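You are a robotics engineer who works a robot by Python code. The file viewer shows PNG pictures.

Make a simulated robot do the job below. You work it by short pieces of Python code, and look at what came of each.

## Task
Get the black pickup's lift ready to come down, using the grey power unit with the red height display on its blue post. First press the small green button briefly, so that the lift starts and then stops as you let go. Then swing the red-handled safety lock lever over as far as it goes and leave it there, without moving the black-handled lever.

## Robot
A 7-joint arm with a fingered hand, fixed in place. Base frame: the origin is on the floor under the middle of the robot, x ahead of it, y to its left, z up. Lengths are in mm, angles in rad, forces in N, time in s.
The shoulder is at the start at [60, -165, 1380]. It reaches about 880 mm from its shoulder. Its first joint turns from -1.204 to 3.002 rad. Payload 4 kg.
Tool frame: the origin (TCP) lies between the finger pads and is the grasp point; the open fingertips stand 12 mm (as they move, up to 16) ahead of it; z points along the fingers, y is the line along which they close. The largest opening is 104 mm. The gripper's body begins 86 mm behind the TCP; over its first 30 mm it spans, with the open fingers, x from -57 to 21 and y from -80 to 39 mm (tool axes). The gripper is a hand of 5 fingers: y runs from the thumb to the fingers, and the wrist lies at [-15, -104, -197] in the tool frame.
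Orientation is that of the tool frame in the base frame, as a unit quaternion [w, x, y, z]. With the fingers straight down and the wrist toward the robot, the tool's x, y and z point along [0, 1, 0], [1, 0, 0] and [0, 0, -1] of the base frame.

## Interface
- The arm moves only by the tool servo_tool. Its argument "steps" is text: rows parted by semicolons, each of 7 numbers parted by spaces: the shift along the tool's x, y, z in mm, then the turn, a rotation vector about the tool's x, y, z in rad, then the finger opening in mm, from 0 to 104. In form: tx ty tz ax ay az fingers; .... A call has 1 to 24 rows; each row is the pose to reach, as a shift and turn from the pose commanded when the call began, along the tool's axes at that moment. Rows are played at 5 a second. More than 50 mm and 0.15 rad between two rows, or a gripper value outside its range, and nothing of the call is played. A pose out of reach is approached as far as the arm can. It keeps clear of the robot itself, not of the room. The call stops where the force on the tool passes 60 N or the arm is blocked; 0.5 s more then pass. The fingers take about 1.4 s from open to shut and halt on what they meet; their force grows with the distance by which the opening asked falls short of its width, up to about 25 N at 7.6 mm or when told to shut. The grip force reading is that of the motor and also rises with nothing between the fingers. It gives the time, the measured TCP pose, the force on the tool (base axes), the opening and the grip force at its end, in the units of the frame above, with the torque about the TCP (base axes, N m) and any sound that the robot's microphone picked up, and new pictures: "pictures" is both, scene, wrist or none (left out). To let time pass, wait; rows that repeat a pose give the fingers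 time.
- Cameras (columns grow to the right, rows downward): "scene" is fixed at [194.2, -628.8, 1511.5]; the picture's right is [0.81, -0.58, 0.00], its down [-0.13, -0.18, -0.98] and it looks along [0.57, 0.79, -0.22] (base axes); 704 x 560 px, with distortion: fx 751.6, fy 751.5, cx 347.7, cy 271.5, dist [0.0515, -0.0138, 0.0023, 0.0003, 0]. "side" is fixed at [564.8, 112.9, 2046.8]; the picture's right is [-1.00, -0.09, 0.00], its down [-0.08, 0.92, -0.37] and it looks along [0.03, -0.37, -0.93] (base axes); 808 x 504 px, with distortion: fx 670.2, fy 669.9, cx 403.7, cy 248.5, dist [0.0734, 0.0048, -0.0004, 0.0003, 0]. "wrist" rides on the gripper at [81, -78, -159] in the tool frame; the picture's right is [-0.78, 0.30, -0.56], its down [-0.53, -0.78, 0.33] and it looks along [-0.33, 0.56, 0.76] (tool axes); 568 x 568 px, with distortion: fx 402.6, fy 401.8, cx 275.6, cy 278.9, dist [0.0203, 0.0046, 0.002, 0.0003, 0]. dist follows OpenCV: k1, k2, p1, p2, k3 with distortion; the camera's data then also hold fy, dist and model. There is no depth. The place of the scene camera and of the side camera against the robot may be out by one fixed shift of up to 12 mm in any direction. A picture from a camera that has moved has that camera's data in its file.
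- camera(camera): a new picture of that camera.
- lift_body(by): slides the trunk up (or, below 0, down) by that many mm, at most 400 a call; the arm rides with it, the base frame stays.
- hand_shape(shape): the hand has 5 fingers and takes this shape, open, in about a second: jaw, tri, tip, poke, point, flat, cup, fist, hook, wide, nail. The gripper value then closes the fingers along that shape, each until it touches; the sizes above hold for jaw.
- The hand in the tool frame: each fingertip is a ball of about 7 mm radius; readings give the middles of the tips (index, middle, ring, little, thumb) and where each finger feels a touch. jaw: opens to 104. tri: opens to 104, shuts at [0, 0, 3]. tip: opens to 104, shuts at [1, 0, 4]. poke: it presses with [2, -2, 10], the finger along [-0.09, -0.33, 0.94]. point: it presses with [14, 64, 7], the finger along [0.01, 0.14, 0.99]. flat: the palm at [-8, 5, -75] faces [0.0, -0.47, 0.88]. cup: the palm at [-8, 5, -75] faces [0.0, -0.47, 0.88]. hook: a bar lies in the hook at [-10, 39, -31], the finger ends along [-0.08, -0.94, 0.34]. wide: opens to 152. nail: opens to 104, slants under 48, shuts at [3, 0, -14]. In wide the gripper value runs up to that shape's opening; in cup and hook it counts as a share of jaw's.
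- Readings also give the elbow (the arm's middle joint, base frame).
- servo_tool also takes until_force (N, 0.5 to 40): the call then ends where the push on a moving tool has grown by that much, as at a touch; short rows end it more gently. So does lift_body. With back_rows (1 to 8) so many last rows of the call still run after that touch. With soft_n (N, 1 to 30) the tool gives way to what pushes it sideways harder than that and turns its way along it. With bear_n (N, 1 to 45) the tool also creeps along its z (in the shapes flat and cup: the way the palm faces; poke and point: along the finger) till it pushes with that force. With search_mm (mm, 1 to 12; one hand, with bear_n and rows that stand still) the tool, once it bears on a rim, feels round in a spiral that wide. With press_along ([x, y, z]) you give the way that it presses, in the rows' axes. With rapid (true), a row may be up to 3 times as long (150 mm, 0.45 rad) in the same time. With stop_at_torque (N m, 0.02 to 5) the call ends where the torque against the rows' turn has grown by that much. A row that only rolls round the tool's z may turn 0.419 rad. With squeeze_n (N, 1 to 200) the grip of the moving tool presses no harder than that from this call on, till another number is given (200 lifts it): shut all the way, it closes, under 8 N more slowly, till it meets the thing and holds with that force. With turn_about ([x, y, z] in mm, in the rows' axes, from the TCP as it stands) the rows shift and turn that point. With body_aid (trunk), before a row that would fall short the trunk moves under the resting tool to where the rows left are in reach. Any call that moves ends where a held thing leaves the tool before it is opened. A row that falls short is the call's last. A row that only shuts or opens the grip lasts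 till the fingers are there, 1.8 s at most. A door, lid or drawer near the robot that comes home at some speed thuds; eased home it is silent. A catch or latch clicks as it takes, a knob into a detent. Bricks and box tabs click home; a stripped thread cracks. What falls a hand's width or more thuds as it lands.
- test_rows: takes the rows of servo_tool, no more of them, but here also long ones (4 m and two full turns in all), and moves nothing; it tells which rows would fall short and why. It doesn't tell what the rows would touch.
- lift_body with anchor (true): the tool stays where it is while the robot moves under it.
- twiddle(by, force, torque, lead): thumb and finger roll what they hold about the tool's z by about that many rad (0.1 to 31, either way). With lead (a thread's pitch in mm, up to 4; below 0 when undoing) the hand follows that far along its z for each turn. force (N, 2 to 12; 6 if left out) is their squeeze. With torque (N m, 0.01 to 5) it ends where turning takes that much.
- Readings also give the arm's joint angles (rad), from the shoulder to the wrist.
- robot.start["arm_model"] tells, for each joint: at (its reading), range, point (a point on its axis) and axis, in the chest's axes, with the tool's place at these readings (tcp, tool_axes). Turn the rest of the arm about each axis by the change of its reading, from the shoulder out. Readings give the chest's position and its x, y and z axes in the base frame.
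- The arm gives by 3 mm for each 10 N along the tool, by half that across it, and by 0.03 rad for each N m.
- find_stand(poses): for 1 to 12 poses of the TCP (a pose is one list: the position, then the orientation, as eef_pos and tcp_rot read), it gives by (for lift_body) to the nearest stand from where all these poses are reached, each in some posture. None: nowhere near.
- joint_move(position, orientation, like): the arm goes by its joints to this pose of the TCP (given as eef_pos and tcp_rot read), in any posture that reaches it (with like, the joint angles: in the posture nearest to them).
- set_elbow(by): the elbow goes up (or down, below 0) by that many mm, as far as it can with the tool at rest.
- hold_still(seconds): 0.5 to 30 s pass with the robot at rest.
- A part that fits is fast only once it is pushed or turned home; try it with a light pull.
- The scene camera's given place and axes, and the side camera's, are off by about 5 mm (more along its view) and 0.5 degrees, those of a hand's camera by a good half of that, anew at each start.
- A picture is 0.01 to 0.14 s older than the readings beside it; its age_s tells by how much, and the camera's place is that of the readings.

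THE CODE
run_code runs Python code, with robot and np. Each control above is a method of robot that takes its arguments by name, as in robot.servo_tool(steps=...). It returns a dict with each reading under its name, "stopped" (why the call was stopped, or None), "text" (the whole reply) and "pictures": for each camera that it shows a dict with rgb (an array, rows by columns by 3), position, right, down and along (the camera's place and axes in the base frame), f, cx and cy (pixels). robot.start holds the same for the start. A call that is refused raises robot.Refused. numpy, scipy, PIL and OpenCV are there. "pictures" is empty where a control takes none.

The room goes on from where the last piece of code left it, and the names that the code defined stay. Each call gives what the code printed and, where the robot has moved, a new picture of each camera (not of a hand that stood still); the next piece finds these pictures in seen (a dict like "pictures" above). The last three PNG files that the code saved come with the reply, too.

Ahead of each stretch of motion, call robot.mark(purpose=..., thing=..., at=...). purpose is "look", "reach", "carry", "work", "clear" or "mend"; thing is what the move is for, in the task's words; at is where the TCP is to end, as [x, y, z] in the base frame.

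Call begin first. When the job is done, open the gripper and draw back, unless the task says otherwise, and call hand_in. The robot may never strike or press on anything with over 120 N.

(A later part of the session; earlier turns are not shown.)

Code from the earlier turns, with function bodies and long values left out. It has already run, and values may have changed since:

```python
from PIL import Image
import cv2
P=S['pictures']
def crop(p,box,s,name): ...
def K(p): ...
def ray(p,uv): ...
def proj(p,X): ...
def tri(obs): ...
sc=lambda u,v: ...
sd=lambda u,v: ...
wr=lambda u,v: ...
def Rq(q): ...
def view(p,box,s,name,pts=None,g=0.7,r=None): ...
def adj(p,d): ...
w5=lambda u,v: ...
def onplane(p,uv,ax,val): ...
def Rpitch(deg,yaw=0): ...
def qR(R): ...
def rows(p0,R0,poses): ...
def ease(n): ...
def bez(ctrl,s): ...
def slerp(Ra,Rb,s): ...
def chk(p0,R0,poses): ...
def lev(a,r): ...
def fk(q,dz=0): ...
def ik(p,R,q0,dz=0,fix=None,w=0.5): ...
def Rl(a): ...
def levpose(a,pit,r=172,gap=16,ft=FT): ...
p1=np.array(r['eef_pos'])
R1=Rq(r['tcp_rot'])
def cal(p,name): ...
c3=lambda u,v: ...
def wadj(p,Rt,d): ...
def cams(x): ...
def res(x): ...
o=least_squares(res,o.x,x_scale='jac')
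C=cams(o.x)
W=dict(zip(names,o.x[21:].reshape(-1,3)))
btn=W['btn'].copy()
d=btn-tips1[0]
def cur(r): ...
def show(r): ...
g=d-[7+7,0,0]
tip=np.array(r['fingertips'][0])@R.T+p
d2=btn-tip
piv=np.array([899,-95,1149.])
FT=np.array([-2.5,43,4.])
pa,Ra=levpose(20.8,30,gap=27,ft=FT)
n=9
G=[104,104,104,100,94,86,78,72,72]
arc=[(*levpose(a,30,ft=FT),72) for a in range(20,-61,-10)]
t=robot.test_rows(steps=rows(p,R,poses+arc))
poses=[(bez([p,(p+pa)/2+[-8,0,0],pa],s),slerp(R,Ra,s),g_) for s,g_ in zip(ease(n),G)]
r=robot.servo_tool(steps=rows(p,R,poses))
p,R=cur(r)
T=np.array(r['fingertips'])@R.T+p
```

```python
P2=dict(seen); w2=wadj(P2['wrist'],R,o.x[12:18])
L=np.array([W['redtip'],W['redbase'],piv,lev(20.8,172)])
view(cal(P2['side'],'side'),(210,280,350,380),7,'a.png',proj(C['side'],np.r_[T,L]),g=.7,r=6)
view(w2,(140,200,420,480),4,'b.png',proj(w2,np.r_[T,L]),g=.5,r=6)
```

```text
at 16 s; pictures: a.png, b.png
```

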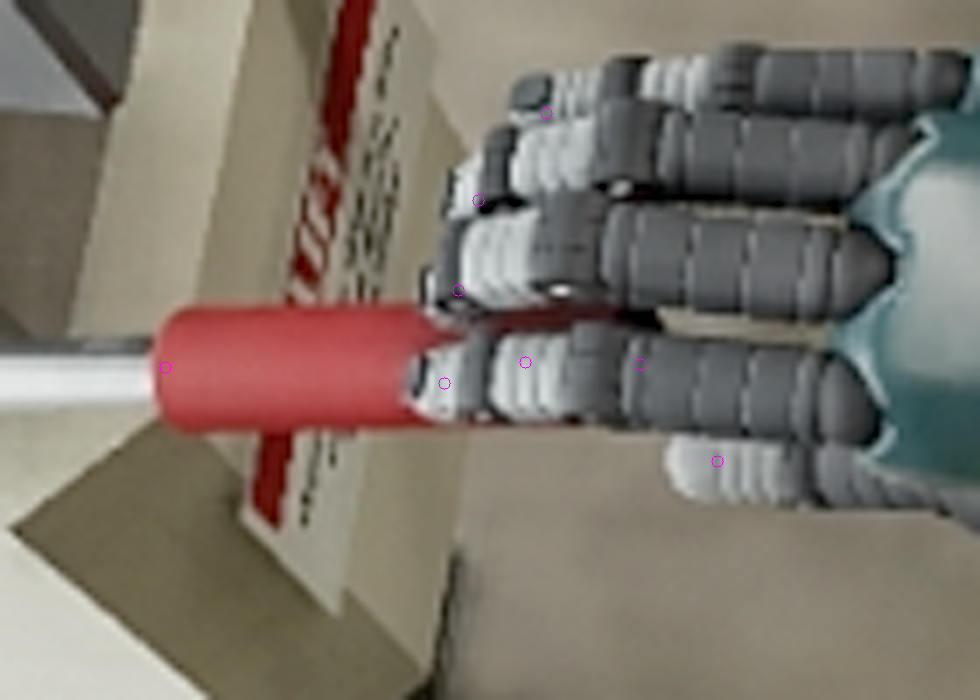

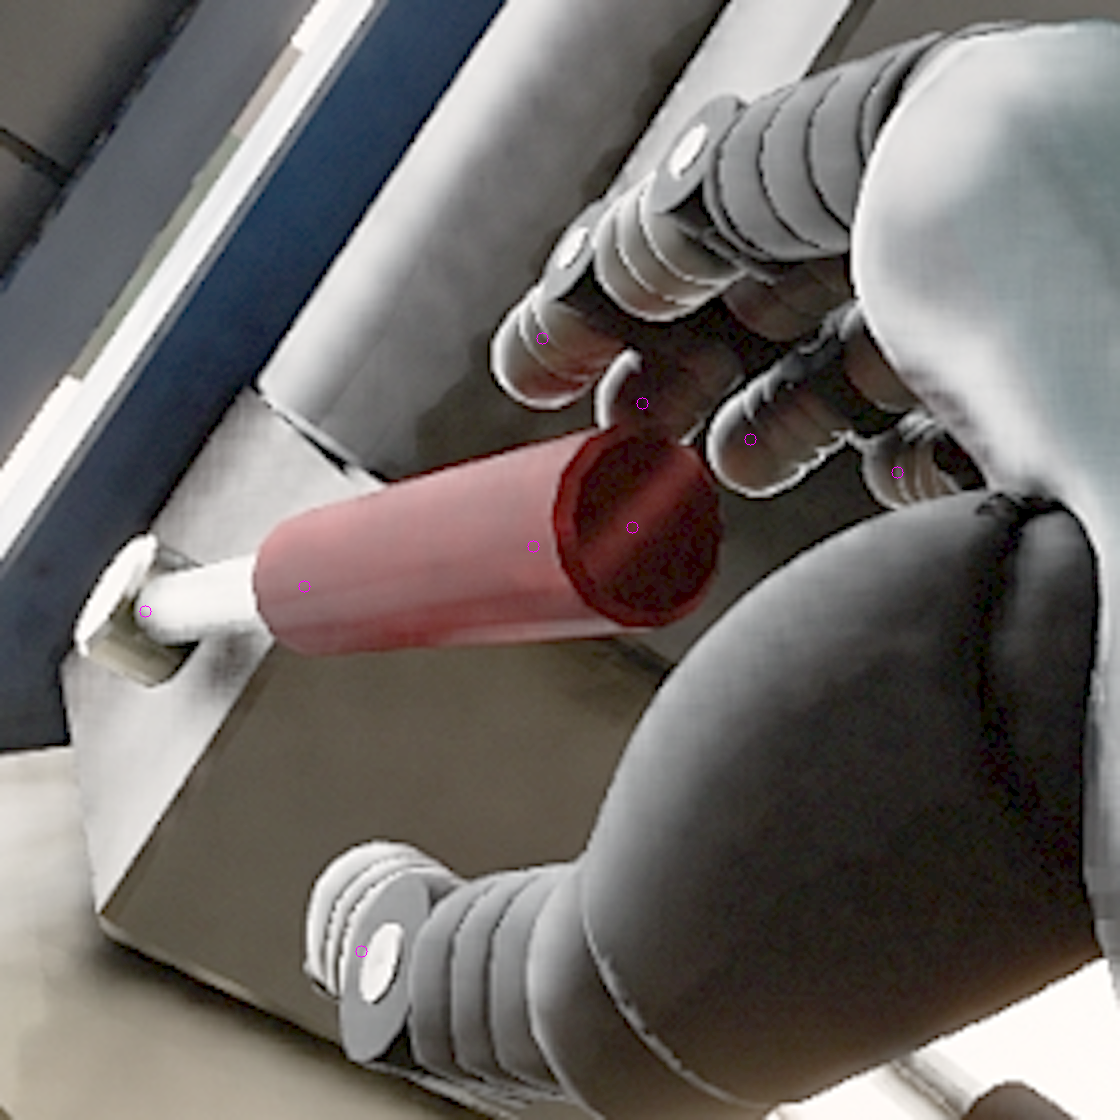

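```python
FT=np.array([-2.5,41.7,3.9])
p,R=cur(r)
angs=list(np.arange(20.8,-62,-4.0))
poses=[(*levpose(a,30,gap=16.5,ft=FT),72) for a in angs]
robot.mark(purpose="work",thing="red-handled safety lock lever",at=[float(v) for v in levpose(-25,30,gap=16.5,ft=FT)[0].round(0)])
print(len(poses),chk(p,R,poses))
r=robot.servo_tool(steps=rows(p,R,poses),until_force=14); show(r); print(r['stopped'])
def levang(r):
    p,R=cur(r); T=np.array(r['fingertips'])@R.T+p; m=T[:2].mean(0)-piv
    rr=np.hypot(m[0],m[2]); return np.degrees(np.arctan2(m[2],-m[0])-np.arcsin(16.5/rr)),rr,T
print(levang(r))
```

```text
21 (np.float64(12.060540985389112), 0.00836787614705984)
clock: 24.3
eef_pos: [722.8, -93.7, 1037.4]
tcp_rot: [0.364, 0.608, 0.606, 0.362]
ft_force: [-3.7, -2.0, 6.4]
moment: [0.04, -0.32, -0.1]
gripper_width: 73.7
grip_force: 0.0
shape: jaw
fingertips: [[6.4, 41.6, 4.3], [-11.1, 41.9, 3.8], [-27.0, 42.8, 0.2], [-42.3, 44.6, -12.6], [-0.9, -43.6, 2.3]]
touch: [-, [-7.3, 41.6, 12.8], -, -, -]
joint angles: [0.934, 0.494, -1.614, 1.244, -0.974, -1.066, 2.243]
elbow: [308.1, -309.5, 1195.2]
joints allow a turn about the tool's z of: [2.967, -2.094]
stopped in row 16: the force on the tool changed by as much as was asked; the commanded pose now lies on the row's line, as far along as the tool got
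stopped in row 16: the force on the tool changed by as much as was asked; the commanded pose now lies on the row's line, as far along as the tool got
(np.float64(-32.186900786483164), np.float64(171.06262389264745), array([[ 746.29611771,  -87.35731158, 1072.00798689],
       [ 745.92970693, -104.85552517, 1072.52592939],
       [ 743.12237815, -120.74231418, 1075.03766983],
       [ 732.63826716, -135.99430571, 1082.69470393],
       [ 704.19332694,  -94.56637799,  997.90188477]]))
at 24 s; pictures: scene, wrist, side
```

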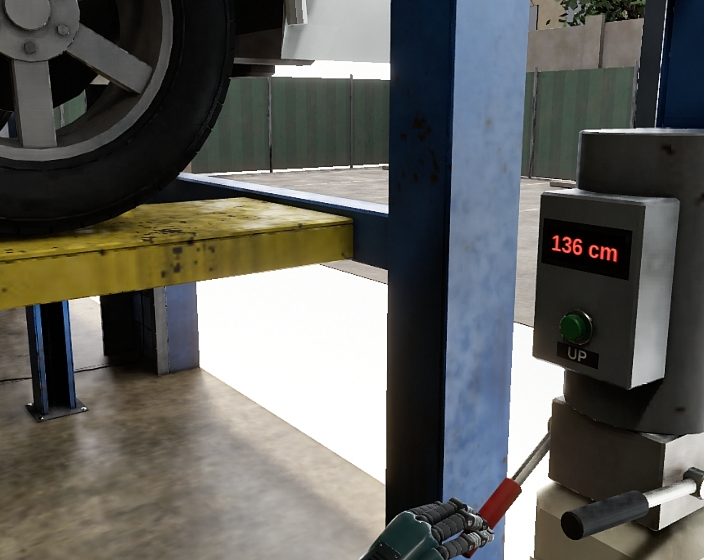

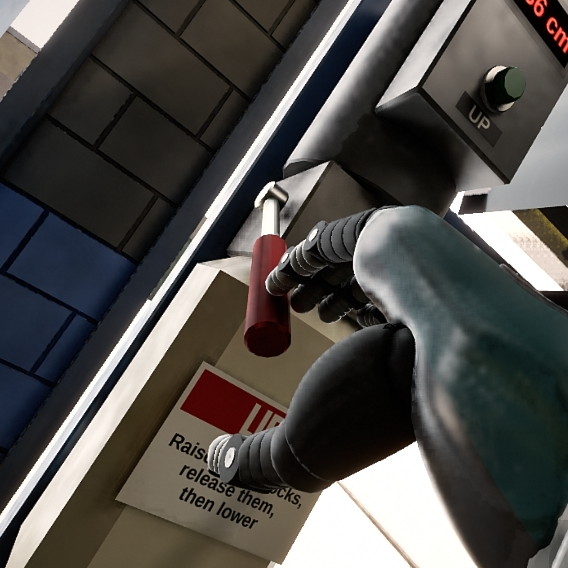

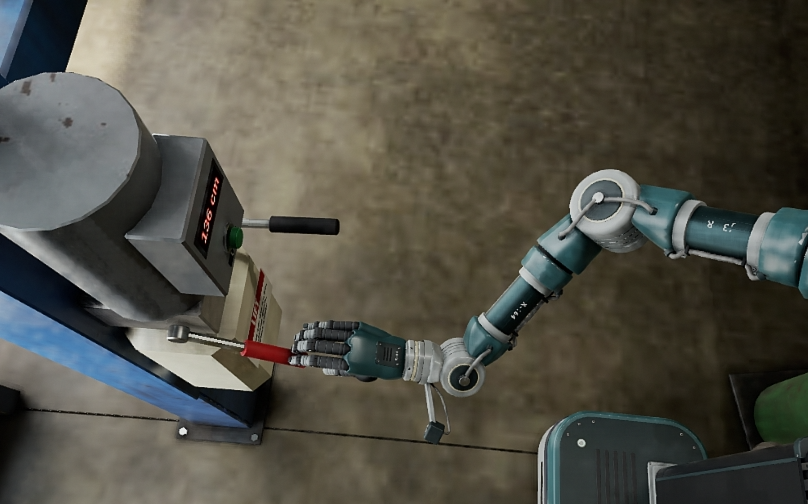

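```python
def red_angle(pics,r):
    out={}
    p,R=cur(r)
    for nm,c in(('scene',cal(pics['scene'],'scene')),('side',cal(pics['side'],'side')),('wrist',wadj(pics['wrist'],R,o.x[12:18]))):
        im=c['rgb'].astype(float); m=((im[...,0]>1.7*im[...,1]+8)&(im[...,0]>1.5*im[...,2]+8)).astype(np.float32)
        best=[]
        for a in np.arange(-70,30,0.25):
            t=np.radians(a); nn=np.array([np.sin(t),0,np.cos(t)])
            X=np.array([lev(a,rr)+nn*k+[0,j,0] for rr in range(100,160,5) for k,j in[(11*np.cos(u),11*np.sin(u)) for u in np.arange(0,6.28,.5)]])
            uv=proj(c,X).astype(np.float32)
            best.append((cv2.remap(m,uv[:,:1].copy(),uv[:,1:].copy(),cv2.INTER_LINEAR).mean(),a))
        b=np.array(best); mx=b[:,0].max(); out[nm]=(round(float(b[b[:,0]>0.8*mx,1].mean()),1),round(float(mx),2))
    return out
print('start',red_angle(P2,{'eef_pos':[722.9,-90.2,1199.5],'tcp_rot':[0.35,0.612,0.614,0.355]}))
print('now',red_angle(seen,r))
a0=levang(r)[0]; p,R=cur(r); base=levpose(a0,30,gap=16.5,ft=FT)[0]
poses=[(p+levpose(a0-0.6*i,30,gap=16.5,ft=FT)[0]-base,R,72) for i in range(1,17)]
robot.mark(purpose="work",thing="red-handled safety lock lever",at=[float(v) for v in poses[2][0].round(0)])
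r=robot.servo_tool(steps=rows(p,R,poses),until_force=14,pictures="both"); show(r); print(levang(r))
```

```text
start {'scene': (19.8, 0.67), 'side': (21.6, 0.86), 'wrist': (21.6, 0.49)}
now {'scene': (-31.6, 0.83), 'side': (-31.9, 0.97), 'wrist': (-33.1, 0.43)}
clock: 26.6
eef_pos: [724.7, -93.0, 1035.6]
tcp_rot: [0.376, 0.604, 0.595, 0.373]
ft_force: [-5.4, -0.7, 8.8]
moment: [-0.03, -0.45, -0.1]
gripper_width: 72.8
grip_force: 0.1
shape: jaw
fingertips: [[5.7, 41.5, 4.0], [-11.1, 41.9, 3.8], [-27.0, 42.8, 0.2], [-42.3, 44.6, -12.6], [-0.9, -43.6, 2.3]]
touch: [[2.8, 39.0, 9.3], [-7.1, 41.8, 11.4], -, -, -]
joint angles: [0.916, 0.471, -1.607, 1.196, -1.03, -1.091, 2.29]
elbow: [305.7, -301.5, 1192.9]
joints allow a turn about the tool's z of: [2.967, -2.094]
stopped in row 9: the force on the tool changed by as much as was asked; the commanded pose now lies on the row's line, as far along as the tool got
(np.float64(-32.507935428562035), np.float64(171.1668710129268), array([[ 746.56867071,  -87.69670044, 1071.15806878],
       [ 746.34518695, -104.49653834, 1071.55240587],
       [ 743.29744073, -120.36555988, 1073.89022501],
       [ 732.38499058, -135.54715824, 1081.07406124],
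       [ 707.6342496 ,  -93.55094972,  995.40651026]]))
at 27 s; pictures: scene, wrist, side
```

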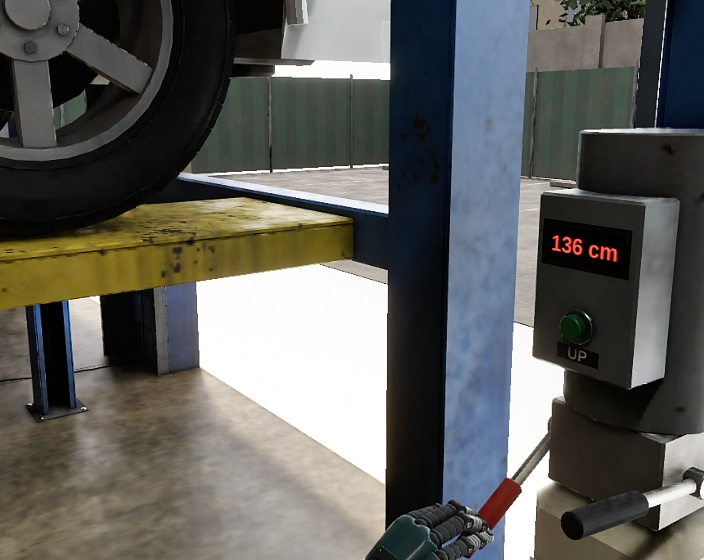

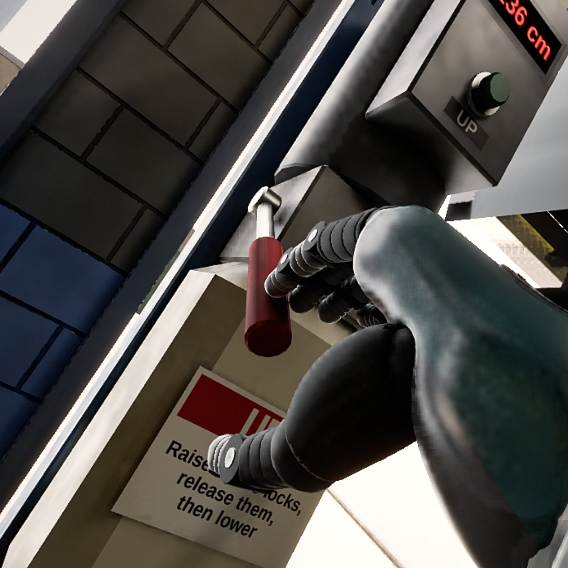

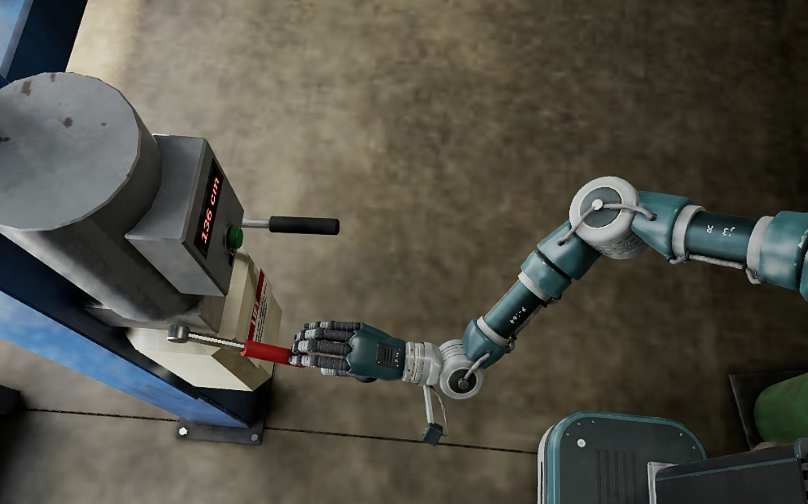

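```python
print('before release',red_angle(seen,r))
p,R=cur(r); pe=p+[-130,0,60]
poses=[(bez([p,p+[-25,0,28],pe],s),R,g_) for s,g_ in zip(ease(9),[72,78,86,94,100,104,104,104,104])]
t=robot.test_rows(steps=rows(p,R,poses)); print(t['text'])
if t['text'].startswith('every row'):
    robot.mark(purpose="clear",thing="red-handled safety lock lever",at=[float(v) for v in pe.round(0)])
    r=robot.servo_tool(steps=rows(p,R,poses),pictures="both"); show(r)
```

```text
before release {'scene': (-31.6, 0.84), 'side': (-31.9, 0.97), 'wrist': (-32.4, 0.42)}
every row is in reach
fingertips at the last pose, as now bent (base frame): [[621.0, -89.0, 1127.0], [621.0, -106.0, 1128.0], [618.0, -122.0, 1131.0], [607.0, -138.0, 1138.0], [581.0, -94.0, 1052.0]]
clock: 28.9
eef_pos: [597.5, -93.3, 1091.9]
tcp_rot: [0.368, 0.608, 0.601, 0.366]
ft_force: [0.6, 0.4, 0.6]
moment: [0.0, -0.01, 0.02]
gripper_width: 103.1
grip_force: 0.2
shape: jaw
fingertips: [[5.8, 57.7, 2.7], [-11.0, 59.5, 4.4], [-26.8, 60.5, 0.1], [-43.1, 57.1, -19.1], [0.2, -60.2, 2.2]]
joint angles: [0.852, 0.744, -1.613, 1.847, -0.958, -1.323, 1.967]
elbow: [256.9, -379.4, 1204.9]
joints allow a turn about the tool's z of: [2.793, -2.094]
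at 29 s; pictures: scene, wrist, side
```

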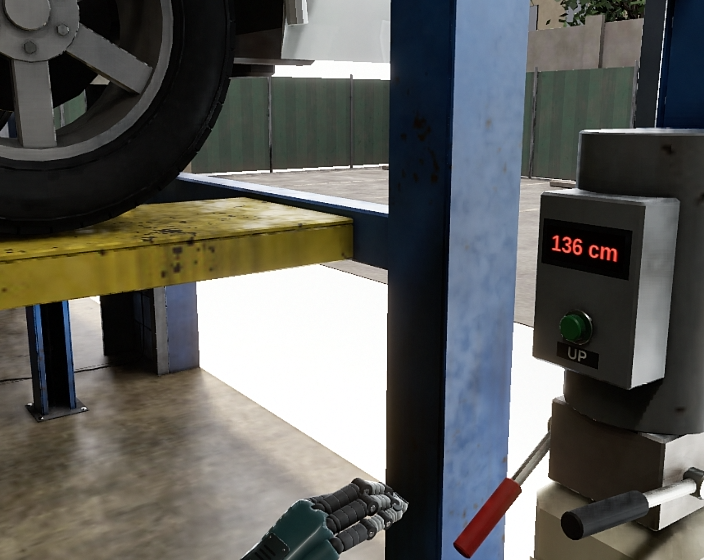

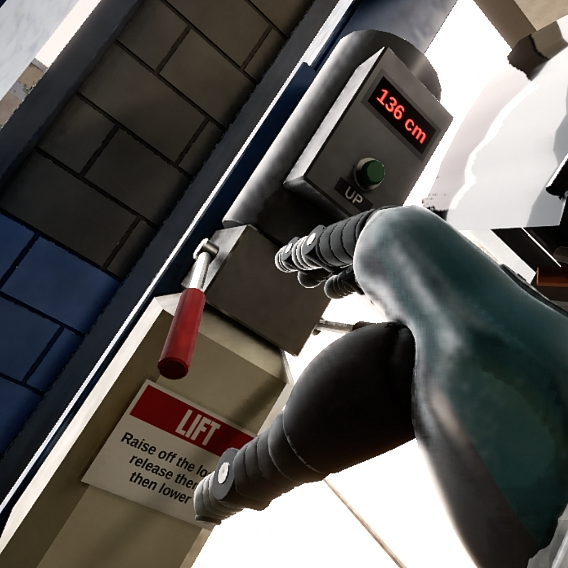

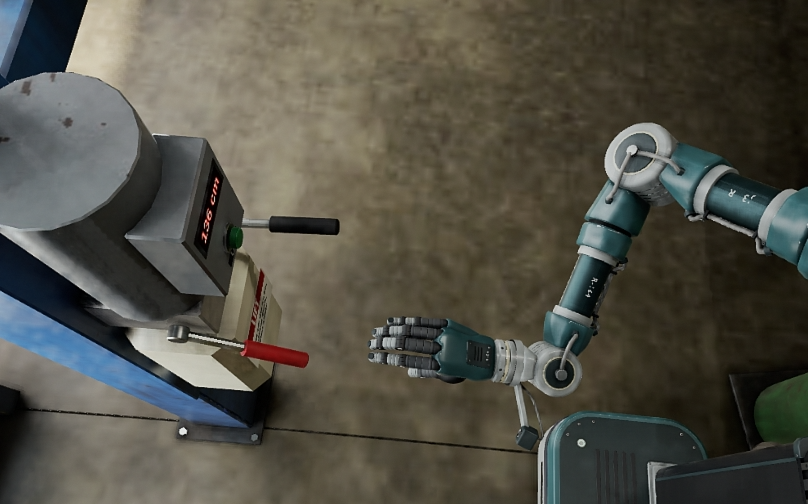

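```python
print('after release',red_angle(seen,r))
a=np.hstack([P['scene']['rgb'][380:560,430:704],seen['scene']['rgb'][380:560,430:704]])
Image.fromarray(cv2.resize(a,None,fx=2,fy=2,interpolation=cv2.INTER_CUBIC)).save('a.png')
for nm,box in(('scene',(555,470,704,550)),('side',(245,205,350,245))):
    x0,y0,x1,y1=box; f=lambda im:cv2.cvtColor(im[y0:y1,x0:x1],cv2.COLOR_RGB2GRAY).astype(np.float32)
    print(nm,'black lever shift px',cv2.phaseCorrelate(f(P[nm]['rgb']),f(seen[nm]['rgb'])))
```

```text
after release {'scene': (-32.0, 0.88), 'side': (-31.8, 0.97), 'wrist': (-33.1, 0.83)}
scene black lever shift px ((0.005873738199568379, 0.03872776112559251), 0.9188944417635599)
side black lever shift px ((0.03595266625463012, 0.02265354464116598), 1.0023270470124703)
at 29 s; pictures: a.png
```

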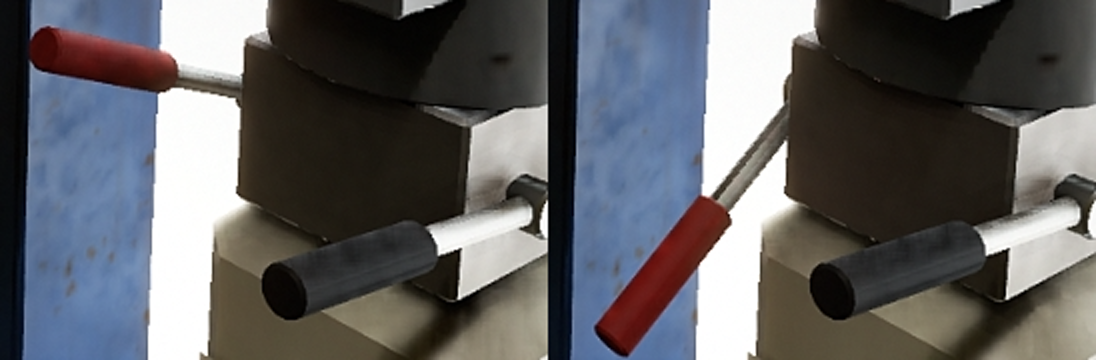

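Request:
hand_in()

```text
Handed in.
```

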